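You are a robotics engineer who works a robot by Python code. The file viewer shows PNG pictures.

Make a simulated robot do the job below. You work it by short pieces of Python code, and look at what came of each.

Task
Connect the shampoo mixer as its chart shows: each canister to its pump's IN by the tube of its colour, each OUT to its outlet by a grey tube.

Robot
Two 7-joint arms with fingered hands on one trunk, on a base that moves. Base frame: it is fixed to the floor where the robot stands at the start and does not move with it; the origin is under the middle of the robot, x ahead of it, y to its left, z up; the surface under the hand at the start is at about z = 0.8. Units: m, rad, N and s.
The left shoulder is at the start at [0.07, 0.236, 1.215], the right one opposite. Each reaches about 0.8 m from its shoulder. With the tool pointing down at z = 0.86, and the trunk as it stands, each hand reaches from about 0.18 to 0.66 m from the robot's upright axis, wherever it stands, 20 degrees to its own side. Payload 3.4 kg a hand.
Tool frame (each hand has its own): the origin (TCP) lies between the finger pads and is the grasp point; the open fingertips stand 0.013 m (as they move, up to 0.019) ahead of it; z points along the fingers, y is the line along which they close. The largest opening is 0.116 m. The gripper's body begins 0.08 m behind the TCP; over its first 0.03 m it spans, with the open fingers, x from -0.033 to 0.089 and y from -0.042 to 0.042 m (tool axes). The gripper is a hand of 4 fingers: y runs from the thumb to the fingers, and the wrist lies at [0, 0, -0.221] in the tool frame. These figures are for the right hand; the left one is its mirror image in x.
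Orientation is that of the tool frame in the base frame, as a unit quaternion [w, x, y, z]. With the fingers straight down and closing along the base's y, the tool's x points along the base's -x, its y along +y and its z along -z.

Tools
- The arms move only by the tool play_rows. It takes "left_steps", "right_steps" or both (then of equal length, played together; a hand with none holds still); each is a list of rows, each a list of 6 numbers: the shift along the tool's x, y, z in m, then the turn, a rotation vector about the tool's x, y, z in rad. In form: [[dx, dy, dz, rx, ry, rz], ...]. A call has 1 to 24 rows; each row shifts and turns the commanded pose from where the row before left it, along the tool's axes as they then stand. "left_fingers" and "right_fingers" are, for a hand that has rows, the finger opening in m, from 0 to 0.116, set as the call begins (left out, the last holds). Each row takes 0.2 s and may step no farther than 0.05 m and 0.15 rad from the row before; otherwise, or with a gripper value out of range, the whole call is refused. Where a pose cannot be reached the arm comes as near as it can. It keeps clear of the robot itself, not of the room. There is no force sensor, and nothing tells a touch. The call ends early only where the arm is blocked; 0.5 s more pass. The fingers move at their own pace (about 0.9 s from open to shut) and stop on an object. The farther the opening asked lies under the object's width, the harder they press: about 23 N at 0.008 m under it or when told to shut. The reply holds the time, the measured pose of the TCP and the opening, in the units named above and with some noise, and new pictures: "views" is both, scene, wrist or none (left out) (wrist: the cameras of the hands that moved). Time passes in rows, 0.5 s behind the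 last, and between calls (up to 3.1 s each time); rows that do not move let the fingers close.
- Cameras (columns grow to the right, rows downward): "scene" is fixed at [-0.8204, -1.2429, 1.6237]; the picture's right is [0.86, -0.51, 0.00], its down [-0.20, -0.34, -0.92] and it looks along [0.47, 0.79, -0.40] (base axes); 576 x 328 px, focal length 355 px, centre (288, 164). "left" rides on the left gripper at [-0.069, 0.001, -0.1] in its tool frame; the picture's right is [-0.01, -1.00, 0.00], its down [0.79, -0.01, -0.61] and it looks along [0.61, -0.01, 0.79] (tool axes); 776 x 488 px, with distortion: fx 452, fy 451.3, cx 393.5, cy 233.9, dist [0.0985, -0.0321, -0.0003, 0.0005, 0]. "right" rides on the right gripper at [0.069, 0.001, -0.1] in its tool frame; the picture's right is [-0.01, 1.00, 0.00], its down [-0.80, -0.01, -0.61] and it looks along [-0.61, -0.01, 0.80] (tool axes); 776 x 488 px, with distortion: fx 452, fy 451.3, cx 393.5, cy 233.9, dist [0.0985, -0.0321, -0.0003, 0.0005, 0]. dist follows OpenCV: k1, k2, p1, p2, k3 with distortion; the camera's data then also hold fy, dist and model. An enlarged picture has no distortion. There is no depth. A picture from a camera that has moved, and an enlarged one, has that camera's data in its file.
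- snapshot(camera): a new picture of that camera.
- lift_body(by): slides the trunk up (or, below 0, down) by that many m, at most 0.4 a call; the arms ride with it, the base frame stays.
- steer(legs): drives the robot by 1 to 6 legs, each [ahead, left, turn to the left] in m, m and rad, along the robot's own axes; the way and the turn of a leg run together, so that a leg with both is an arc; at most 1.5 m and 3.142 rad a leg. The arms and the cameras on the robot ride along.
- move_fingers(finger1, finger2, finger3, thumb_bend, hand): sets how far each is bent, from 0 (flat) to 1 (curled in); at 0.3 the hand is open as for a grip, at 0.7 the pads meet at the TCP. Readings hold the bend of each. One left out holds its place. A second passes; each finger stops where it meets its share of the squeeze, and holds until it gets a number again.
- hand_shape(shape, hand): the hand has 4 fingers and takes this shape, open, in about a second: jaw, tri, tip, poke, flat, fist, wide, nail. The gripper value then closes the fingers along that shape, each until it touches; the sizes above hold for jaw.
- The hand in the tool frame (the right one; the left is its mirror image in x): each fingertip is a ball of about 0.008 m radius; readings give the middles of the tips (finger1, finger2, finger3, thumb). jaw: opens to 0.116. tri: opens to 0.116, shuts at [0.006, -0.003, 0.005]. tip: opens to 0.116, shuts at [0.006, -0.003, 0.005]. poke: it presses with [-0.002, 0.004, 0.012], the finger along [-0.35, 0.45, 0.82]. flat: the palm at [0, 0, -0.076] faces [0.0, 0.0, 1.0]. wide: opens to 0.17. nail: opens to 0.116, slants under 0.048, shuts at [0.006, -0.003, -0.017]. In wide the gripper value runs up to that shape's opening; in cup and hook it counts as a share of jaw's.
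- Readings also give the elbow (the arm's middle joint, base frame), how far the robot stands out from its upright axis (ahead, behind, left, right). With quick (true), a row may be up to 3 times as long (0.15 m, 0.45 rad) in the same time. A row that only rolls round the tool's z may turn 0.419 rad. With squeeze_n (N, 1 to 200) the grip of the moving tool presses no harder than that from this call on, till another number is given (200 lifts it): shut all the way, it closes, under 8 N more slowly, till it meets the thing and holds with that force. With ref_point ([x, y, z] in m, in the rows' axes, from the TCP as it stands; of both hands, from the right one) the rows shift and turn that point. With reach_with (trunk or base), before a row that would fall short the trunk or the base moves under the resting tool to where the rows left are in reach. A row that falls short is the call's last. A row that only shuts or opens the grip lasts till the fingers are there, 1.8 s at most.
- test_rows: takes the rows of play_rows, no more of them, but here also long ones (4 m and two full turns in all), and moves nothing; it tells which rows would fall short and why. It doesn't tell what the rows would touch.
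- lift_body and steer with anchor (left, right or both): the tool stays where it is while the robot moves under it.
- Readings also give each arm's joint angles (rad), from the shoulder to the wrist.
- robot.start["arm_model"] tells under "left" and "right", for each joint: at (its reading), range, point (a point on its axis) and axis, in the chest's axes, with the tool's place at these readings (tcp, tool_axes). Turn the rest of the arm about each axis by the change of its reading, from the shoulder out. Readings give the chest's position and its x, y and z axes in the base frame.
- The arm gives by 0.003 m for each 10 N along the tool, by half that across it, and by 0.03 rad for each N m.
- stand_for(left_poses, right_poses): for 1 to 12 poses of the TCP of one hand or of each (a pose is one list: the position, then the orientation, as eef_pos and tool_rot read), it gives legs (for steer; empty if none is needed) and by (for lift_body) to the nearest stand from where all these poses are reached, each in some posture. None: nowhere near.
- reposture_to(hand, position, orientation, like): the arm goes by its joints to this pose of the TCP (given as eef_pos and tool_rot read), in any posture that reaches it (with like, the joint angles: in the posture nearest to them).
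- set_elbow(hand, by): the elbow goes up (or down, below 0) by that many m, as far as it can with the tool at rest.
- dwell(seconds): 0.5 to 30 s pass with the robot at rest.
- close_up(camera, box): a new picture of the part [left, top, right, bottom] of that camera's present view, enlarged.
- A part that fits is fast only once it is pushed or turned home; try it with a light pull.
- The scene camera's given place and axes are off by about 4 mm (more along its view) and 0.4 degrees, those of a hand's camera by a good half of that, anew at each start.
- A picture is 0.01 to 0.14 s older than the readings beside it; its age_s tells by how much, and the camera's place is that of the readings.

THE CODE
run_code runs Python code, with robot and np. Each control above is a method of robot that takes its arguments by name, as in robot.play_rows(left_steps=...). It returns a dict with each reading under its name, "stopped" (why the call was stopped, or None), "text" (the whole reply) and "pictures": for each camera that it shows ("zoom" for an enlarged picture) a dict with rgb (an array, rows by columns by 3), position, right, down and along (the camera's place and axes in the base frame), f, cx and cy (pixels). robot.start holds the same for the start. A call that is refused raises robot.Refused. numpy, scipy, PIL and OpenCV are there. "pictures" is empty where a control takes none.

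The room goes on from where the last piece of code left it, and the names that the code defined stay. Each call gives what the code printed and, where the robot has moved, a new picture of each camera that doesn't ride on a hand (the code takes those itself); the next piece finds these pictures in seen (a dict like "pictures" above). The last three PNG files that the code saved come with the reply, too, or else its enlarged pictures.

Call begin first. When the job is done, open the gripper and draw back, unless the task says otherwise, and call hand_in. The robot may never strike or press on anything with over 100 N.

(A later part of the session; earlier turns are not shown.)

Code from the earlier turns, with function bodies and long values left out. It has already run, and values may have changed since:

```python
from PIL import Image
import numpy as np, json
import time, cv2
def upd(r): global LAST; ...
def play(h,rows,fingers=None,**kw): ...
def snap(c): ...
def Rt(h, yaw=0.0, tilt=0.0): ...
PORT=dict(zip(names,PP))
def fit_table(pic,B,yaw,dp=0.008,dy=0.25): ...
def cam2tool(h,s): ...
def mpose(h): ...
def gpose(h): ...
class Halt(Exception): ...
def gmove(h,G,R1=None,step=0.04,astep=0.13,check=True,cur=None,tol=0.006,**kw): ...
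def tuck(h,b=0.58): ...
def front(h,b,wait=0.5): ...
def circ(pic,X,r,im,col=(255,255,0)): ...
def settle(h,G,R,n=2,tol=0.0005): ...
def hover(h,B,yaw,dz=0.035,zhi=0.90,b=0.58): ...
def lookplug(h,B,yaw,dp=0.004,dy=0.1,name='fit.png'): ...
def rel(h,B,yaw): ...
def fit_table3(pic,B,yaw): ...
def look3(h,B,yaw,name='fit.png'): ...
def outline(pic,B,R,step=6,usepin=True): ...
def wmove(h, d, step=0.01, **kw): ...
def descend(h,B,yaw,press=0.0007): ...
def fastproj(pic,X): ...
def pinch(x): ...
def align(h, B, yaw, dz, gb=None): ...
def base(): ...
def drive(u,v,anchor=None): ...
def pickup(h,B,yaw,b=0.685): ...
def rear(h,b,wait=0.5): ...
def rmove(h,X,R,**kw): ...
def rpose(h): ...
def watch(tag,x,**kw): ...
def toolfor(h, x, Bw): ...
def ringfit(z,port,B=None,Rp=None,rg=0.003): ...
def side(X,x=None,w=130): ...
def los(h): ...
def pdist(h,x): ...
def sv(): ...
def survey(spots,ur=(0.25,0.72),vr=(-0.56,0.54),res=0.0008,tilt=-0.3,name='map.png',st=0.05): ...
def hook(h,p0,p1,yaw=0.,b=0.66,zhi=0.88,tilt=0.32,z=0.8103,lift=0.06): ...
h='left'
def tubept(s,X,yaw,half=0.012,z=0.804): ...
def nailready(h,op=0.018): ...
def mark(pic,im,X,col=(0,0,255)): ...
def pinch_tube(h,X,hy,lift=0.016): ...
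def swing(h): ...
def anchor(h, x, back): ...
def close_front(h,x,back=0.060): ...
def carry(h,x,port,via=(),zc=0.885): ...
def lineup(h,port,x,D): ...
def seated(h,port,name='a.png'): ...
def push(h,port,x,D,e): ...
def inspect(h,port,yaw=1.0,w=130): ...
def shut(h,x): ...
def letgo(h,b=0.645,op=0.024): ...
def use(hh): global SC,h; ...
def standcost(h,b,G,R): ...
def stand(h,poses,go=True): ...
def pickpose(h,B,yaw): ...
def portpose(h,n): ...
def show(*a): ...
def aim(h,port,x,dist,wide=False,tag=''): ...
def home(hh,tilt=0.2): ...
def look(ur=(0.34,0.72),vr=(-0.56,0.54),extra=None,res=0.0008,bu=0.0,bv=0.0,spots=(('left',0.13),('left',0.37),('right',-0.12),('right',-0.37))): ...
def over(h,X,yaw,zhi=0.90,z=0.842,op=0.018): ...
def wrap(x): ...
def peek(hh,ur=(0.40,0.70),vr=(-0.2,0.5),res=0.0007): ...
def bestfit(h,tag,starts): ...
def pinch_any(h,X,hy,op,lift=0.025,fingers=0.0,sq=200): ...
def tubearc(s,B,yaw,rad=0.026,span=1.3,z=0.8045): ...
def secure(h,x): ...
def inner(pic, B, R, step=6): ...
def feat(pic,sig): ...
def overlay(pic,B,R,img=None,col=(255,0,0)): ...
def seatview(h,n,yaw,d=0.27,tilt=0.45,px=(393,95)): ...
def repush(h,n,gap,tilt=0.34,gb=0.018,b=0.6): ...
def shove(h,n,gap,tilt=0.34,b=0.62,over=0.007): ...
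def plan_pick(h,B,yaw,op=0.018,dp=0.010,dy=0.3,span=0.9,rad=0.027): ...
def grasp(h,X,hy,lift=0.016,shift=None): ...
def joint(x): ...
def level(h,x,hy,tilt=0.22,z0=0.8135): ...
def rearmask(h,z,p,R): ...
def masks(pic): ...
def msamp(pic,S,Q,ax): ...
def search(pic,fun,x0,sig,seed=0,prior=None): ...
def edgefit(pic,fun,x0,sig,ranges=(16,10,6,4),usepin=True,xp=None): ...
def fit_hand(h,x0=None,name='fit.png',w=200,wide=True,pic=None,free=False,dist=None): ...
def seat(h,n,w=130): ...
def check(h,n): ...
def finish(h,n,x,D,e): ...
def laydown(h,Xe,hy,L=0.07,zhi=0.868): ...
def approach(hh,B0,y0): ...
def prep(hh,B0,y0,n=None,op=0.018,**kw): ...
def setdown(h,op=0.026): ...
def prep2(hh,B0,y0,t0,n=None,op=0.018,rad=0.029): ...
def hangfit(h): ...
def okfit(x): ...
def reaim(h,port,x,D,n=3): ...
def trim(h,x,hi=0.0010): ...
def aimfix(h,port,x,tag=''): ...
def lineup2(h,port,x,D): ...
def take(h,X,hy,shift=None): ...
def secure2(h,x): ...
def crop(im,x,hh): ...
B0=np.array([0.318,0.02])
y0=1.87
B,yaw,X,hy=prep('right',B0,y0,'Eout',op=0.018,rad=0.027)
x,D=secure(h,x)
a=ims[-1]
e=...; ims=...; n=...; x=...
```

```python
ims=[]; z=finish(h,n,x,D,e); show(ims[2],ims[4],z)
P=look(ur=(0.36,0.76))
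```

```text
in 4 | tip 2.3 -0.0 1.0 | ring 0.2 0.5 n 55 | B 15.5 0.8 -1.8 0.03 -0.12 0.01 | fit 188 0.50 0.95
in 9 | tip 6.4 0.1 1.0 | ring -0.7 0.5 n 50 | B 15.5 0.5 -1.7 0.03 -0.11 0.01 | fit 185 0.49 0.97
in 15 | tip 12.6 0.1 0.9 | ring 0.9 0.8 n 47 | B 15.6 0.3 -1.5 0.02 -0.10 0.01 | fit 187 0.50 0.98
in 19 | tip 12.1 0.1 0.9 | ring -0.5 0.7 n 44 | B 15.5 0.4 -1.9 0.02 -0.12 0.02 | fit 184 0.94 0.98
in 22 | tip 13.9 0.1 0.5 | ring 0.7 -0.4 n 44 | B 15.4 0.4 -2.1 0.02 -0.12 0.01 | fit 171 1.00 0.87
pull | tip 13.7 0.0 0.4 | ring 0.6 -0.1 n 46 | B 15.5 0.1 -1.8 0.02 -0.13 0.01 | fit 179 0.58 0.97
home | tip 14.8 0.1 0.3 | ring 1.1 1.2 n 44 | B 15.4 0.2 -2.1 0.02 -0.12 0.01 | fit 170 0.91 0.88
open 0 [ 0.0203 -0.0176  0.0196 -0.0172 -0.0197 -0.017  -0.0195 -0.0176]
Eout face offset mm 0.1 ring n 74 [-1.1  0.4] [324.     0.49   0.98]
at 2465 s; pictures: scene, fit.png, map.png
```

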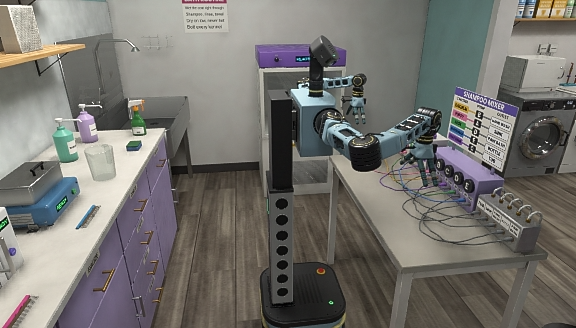

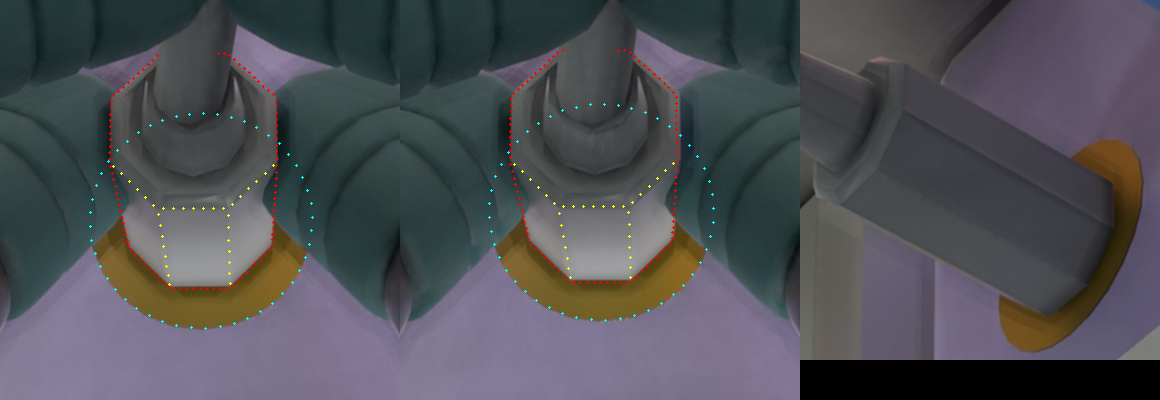

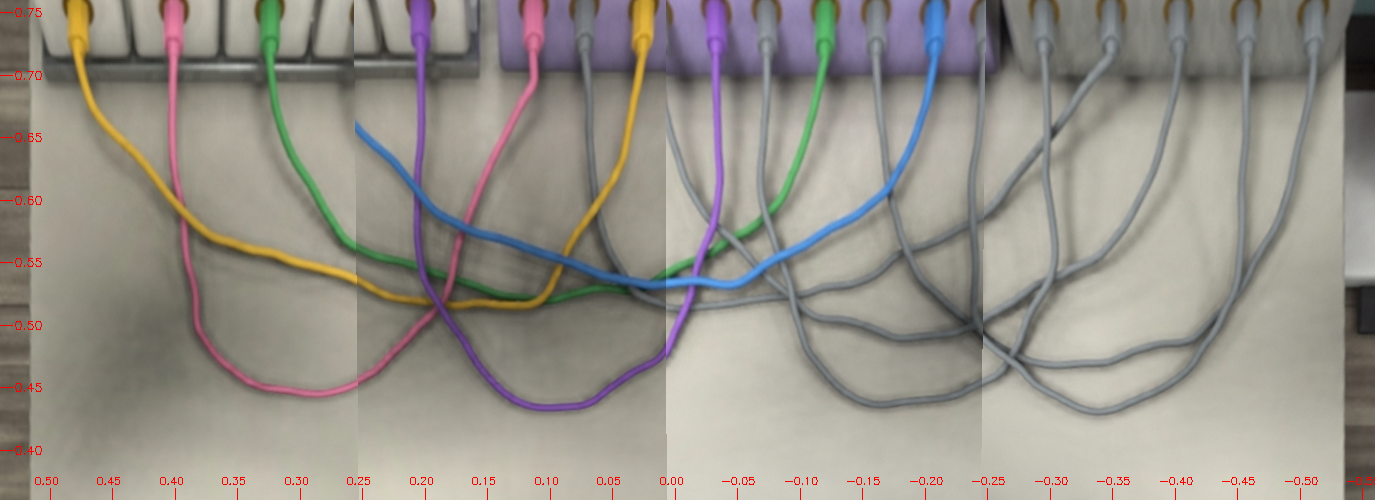

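```python
res={}
def checkmany(hh,names):
    use(hh);home(hh);last=None;out=[]
    for n in names:
        sh=base()[1]+(0.236 if hh=='left' else -0.236);yw=0.9 if PORT[n][1]>sh else -0.9
        if last is not None and yw!=last: home(hh)
        last=yw;im,off=check(hh,n);res[n]=off;im=np.ascontiguousarray(im)
        cv2.putText(im,'%s %.1f'%(n,off*1000),(8,28),cv2.FONT_HERSHEY_SIMPLEX,0.9,(255,0,0),2);out.append(cv2.resize(im,(300,300),interpolation=cv2.INTER_AREA))
    home(hh);return out
o=checkmany('left',['yellow','pink','green','blue','purple','Ain','Aout','Bin','Bout','Cin'])
Image.fromarray(np.vstack([np.hstack(o[:5]),np.hstack(o[5:])])).save('fit.png')
```

```text
yellow face offset mm 0.1 ring n 75 [-0.8  1.9] [381.     0.58   0.98]
pink face offset mm -0.4 ring n 76 [-0.2 -0.2] [331.     0.54   0.98]
green face offset mm 0.1 ring n 75 [-1.8  0.8] [377.     0.57   0.91]
blue face offset mm 0.0 ring n 60 [-0.6  0.9] [379.     0.62   0.98]
purple face offset mm 0.1 ring n 63 [ 1.6 -0.3] [325.     0.97   1.  ]
Ain face offset mm 0.0 ring n 74 [2.  0.6] [385.     0.44   0.93]
Aout face offset mm 0.1 ring n 74 [ 0.1 -1.4] [350.     0.57   0.95]
Bin face offset mm -0.2 ring n 74 [ 0.2 -1.2] [380.     0.41   0.99]
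Bout face offset mm 0.1 ring n 76 [-0.6 -0.8] [290.     0.55   0.97]
Cin face offset mm 0.0 ring n 69 [-0.1 -0.2] [327.     0.47   1.  ]
at 2489 s; pictures: scene, fit.png
```

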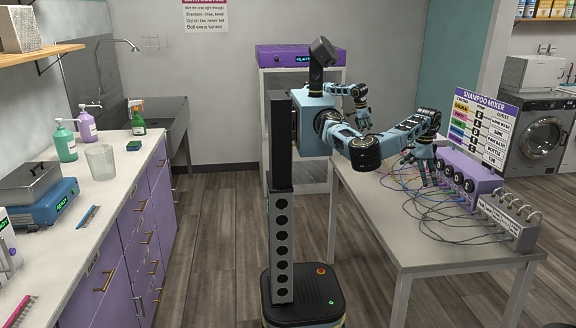

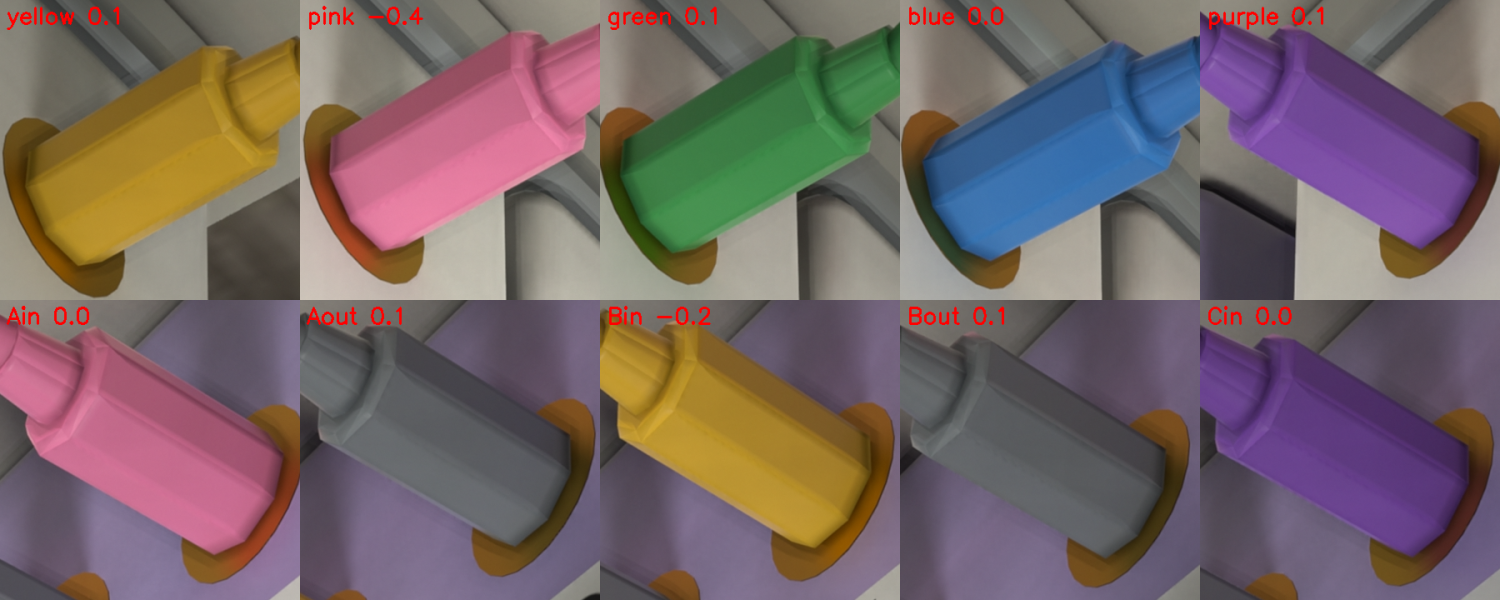

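```python
use('left');ims=[]
gmove(h,[0.55,0.38,0.96],Rt(h,0,0.34))
shove(h,'pink',0.0004);im,off=check(h,'pink');res['pink']=off;Image.fromarray(np.hstack([ims[-2][:360],ims[-1][:360],im])).save('a.png');home('left')
o=checkmany('right',['Cout','Din','Dout','Ein','Eout','tub','sink','handwash','bottle','pawbath'])
Image.fromarray(np.vstack([np.hstack(o[:5]),np.hstack(o[5:])])).save('fit.png')
```

```text
over [33.5  0.6 -2.5] [-0.01   0.109  0.047] axis at pinch [ 1.  -6.2] [202.     0.51   0.99] Gz 0.8505
 move [-1.2  0.6 -5.5]
over [34.   0.5  3.3] [-0.009  0.103  0.045] axis at pinch [ 0.8 -0.2] [198.     0.5    0.98] Gz 0.8446
 move [-0.2  0.4  0.4]
[ 0.0192  0.0103  0.0055  0.0197 -0.0091  0.0031]
 advanced 0.5 G to face 35.3 [ 0.0192  0.0103  0.0055  0.0197 -0.0091  0.0031]
 advanced 3.7 G to face 32.1 [ 0.0186  0.0104  0.004   0.0197 -0.0091  0.0031]
 advanced 4.6 G to face 31.3 [ 0.0192  0.0085  0.0042  0.0197 -0.0091  0.0031]
pink face offset mm -0.1 ring n 75 [-0.8 -0.1] [379.     0.77   0.95]
Cout face offset mm 0.1 ring n 74 [-0.8  2.3] [360.     0.55   0.96]
Din face offset mm -0.5 ring n 75 [0.7 0.2] [323.     0.88   0.98]
Dout face offset mm 0.1 ring n 75 [ 0.  -0.3] [374.     0.65   0.95]
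Ein face offset mm 0.1 ring n 60 [0.2 1.9] [322.     0.52   0.99]
Eout face offset mm 0.2 ring n 73 [ 2.2 -1.3] [332.     0.83   0.87]
tub face offset mm -0.1 ring n 77 [-1.1 -1.4] [321.     0.55   0.99]
sink face offset mm 0.0 ring n 73 [-0.7  1.2] [318.     0.51   0.97]
handwash face offset mm -0.1 ring n 75 [1.2 3. ] [326.     0.25   1.  ]
bottle face offset mm -0.1 ring n 76 [-0.5 -0.2] [308.     0.49   0.92]
pawbath face offset mm 0.0 ring n 77 [0.8 1.6] [328.     0.49   1.  ]
at 2545 s; pictures: scene, a.png, fit.png
```

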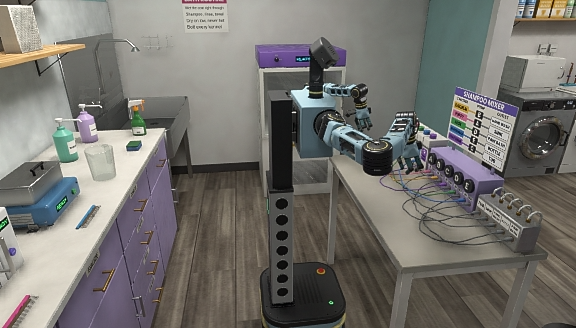

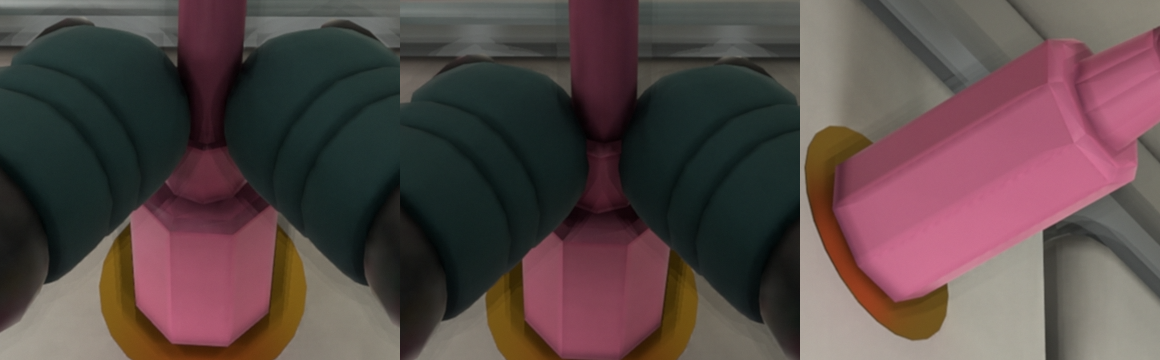

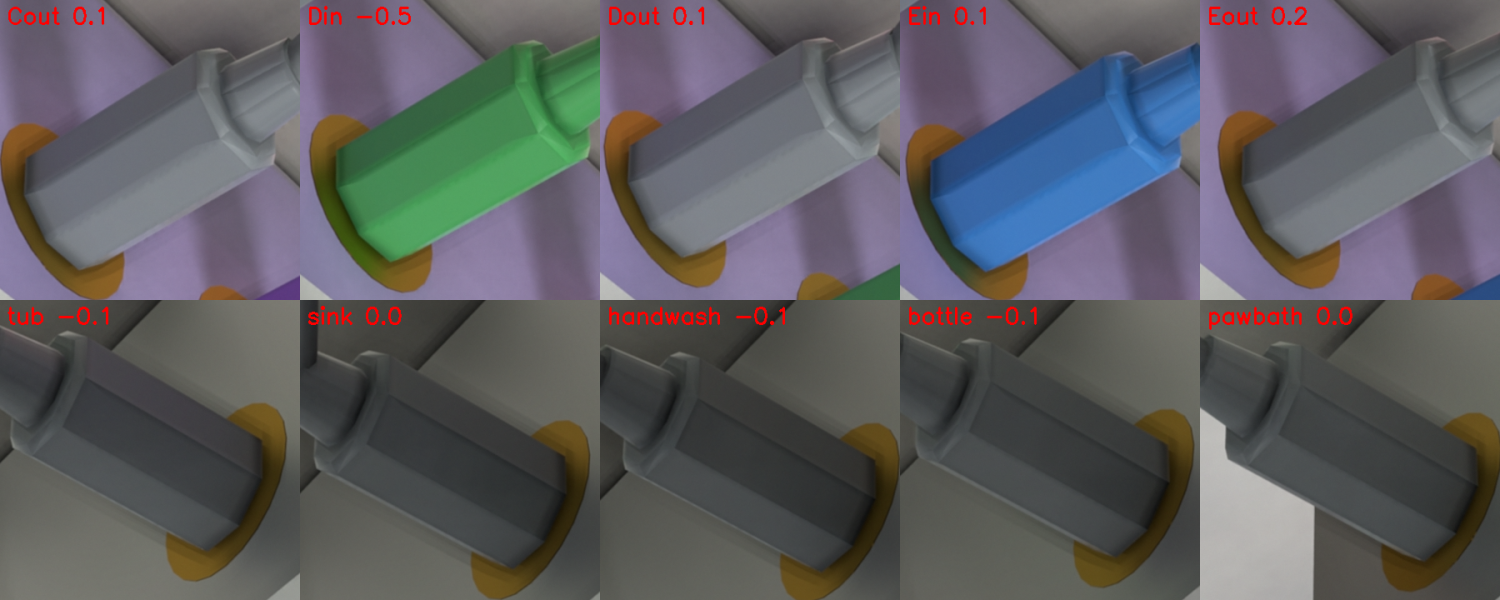

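```python
use('right');ims=[]
gmove(h,[0.55,-0.13,0.96],Rt(h,0,0.34))
shove(h,'Din',0.0005);im,off=check(h,'Din');res['Din']=off;Image.fromarray(np.hstack([ims[-2][:360],ims[-1][:360],im])).save('a.png');home('right')
out=[]
for hh,v in (('left',0.27),('right',-0.24)):
    upd(robot.hand_shape(shape='wide',hand=hh))
    gmove(hh,[0.42,v,1.02],Rt(hh,0,0.30));upd(robot.dwell(seconds=0.5));out.append(np.ascontiguousarray(snap(hh)['rgb'][::-1,::-1]))
Image.fromarray(np.hstack(out)).save('fit.png')
z=robot.close_up(camera='scene',box=[425,75,545,185]);Image.fromarray(z['pictures']['zoom']['rgb']).save('b.png')
```

```text
over [32.7 -0.1 -3.2] [-0.013  0.106  0.011] axis at pinch [ 0.3 -6.6] [197.     0.51   0.99] Gz 0.8515
 move [-1.4 -0.5 -6.6]
over [33.8  0.5  3.5] [-0.012  0.103  0.01 ] axis at pinch [ 1. -0.] [193.     0.48   0.99] Gz 0.8455
 move [ 0.8  0.2 -0.2]
[-0.0186  0.0102  0.0045 -0.0194 -0.0092  0.0047]
 advanced 1.0 G to face 34.3 [-0.0186  0.0102  0.0045 -0.0194 -0.0092  0.0047]
 advanced 4.7 G to face 30.7 [-0.0186  0.0102  0.0045 -0.0194 -0.0092  0.0047]
 advanced 5.4 G to face 30.0 [-0.0183  0.01    0.0038 -0.0194 -0.0092  0.0047]
Din face offset mm -0.0 ring n 76 [ 0.5 -0.3] [319.     0.67   0.82]
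at 2583 s; pictures: scene, a.png, fit.png, b.png
```

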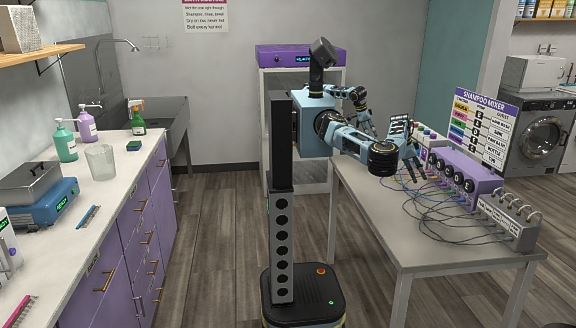

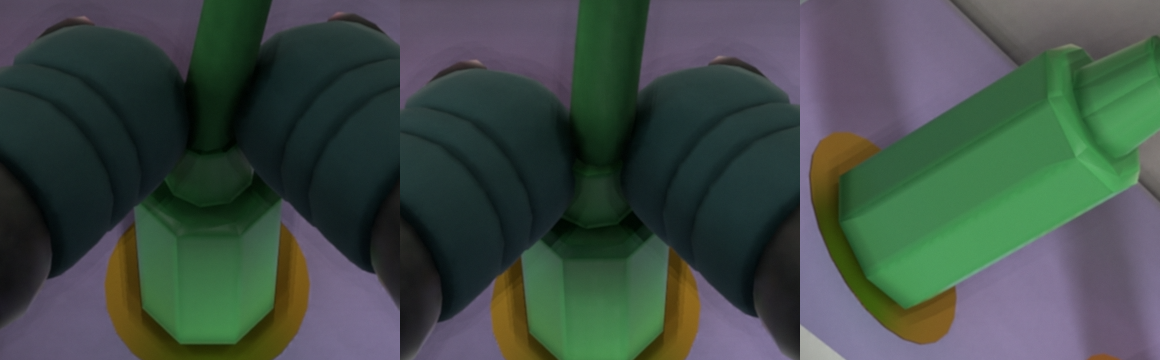

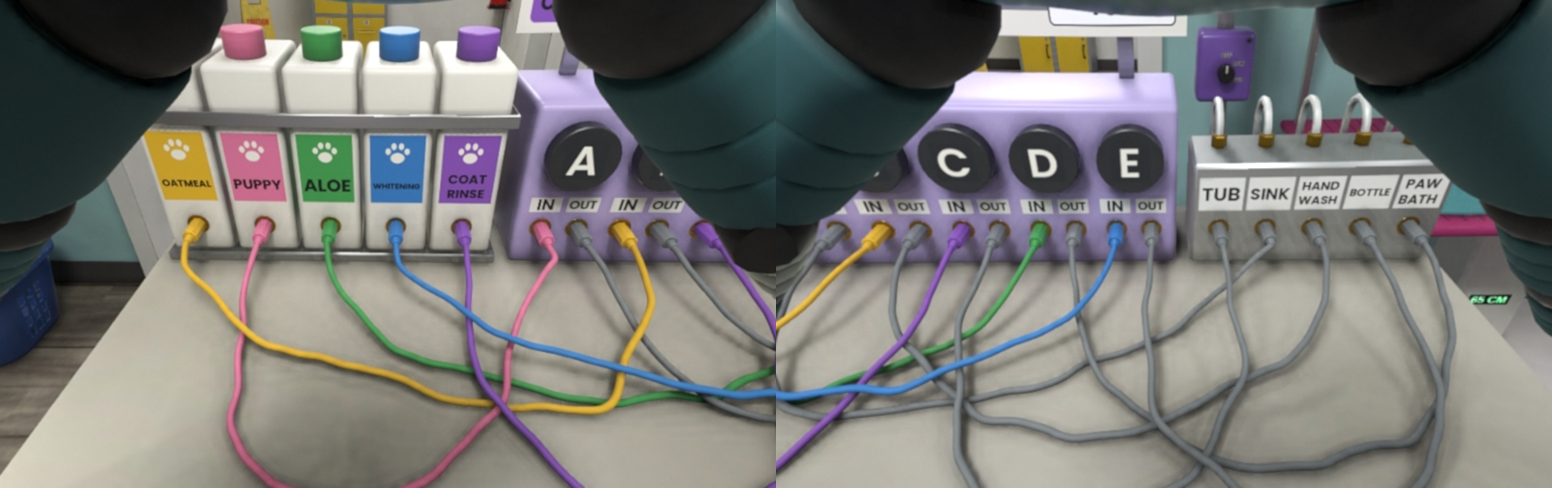

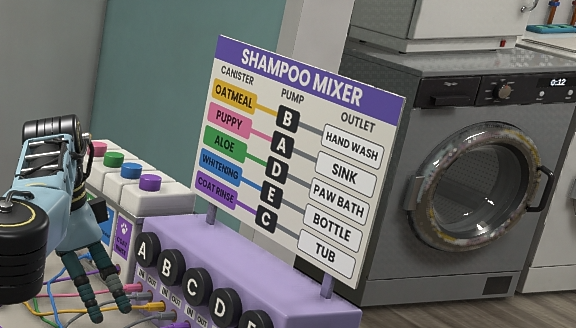

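```python
for hh in ('left','right'):
    home(hh);upd(robot.hand_shape(shape='jaw',hand=hh));play(hh,[[0]*6]*4,fingers=0.116)
print(drive(-0.15,0.0));upd(robot.dwell(seconds=5))
print({k:round(v*1000,1) for k,v in res.items()});print(gpose('left')[0],gpose('right')[0])
z=robot.close_up(camera='scene',box=[350,110,560,270]);Image.fromarray(z['pictures']['zoom']['rgb']).save('b.png')
Image.fromarray(np.hstack([np.ascontiguousarray(snap(hh)['rgb'][::-1,::-1]) for hh in ('left','right')])).save('fit.png')
```

```text
[-0.1485 -0.0019  0.0043]
{'yellow': np.float64(0.1), 'pink': np.float64(-0.1), 'green': np.float64(0.1), 'blue': np.float64(0.0), 'purple': np.float64(0.1), 'Ain': np.float64(0.0), 'Aout': np.float64(0.1), 'Bin': np.float64(-0.2), 'Bout': np.float64(0.1), 'Cin': np.float64(0.0), 'Cout': np.float64(0.1), 'Din': np.float64(-0.0), 'Dout': np.float64(0.1), 'Ein': np.float64(0.1), 'Eout': np.float64(0.2), 'tub': np.float64(-0.1), 'sink': np.float64(0.0), 'handwash': np.float64(-0.1), 'bottle': np.float64(-0.1), 'pawbath': np.float64(0.0)}
[0.2462 0.2709 1.0286] [ 0.253  -0.2664  1.0288]
at 2595 s; pictures: scene, b.png, fit.png
```

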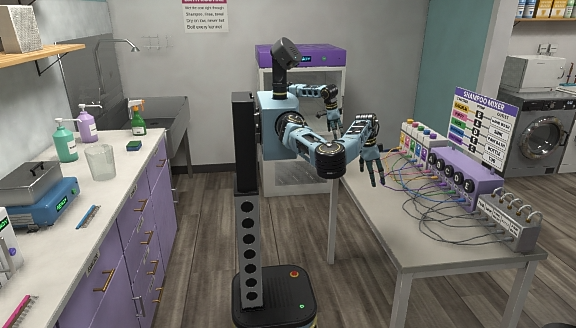

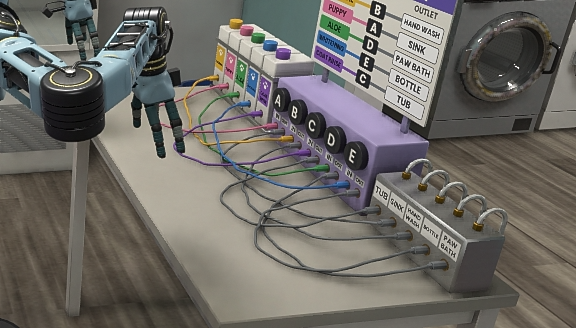

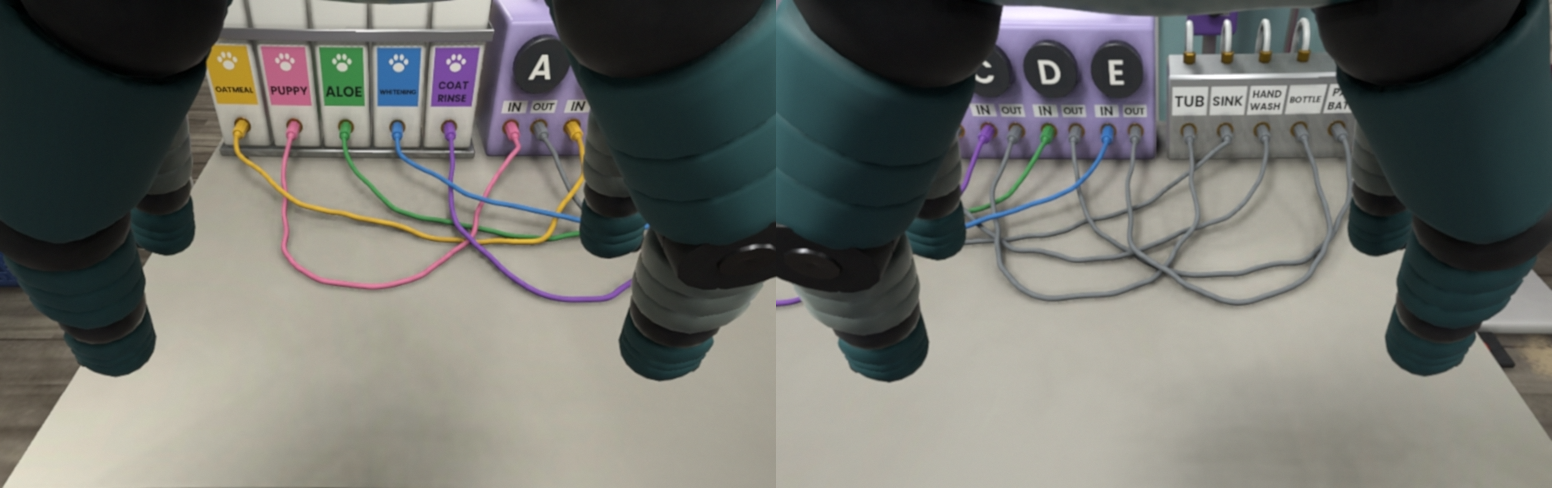

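Request:
hand_in()

```text
Handed in.
```

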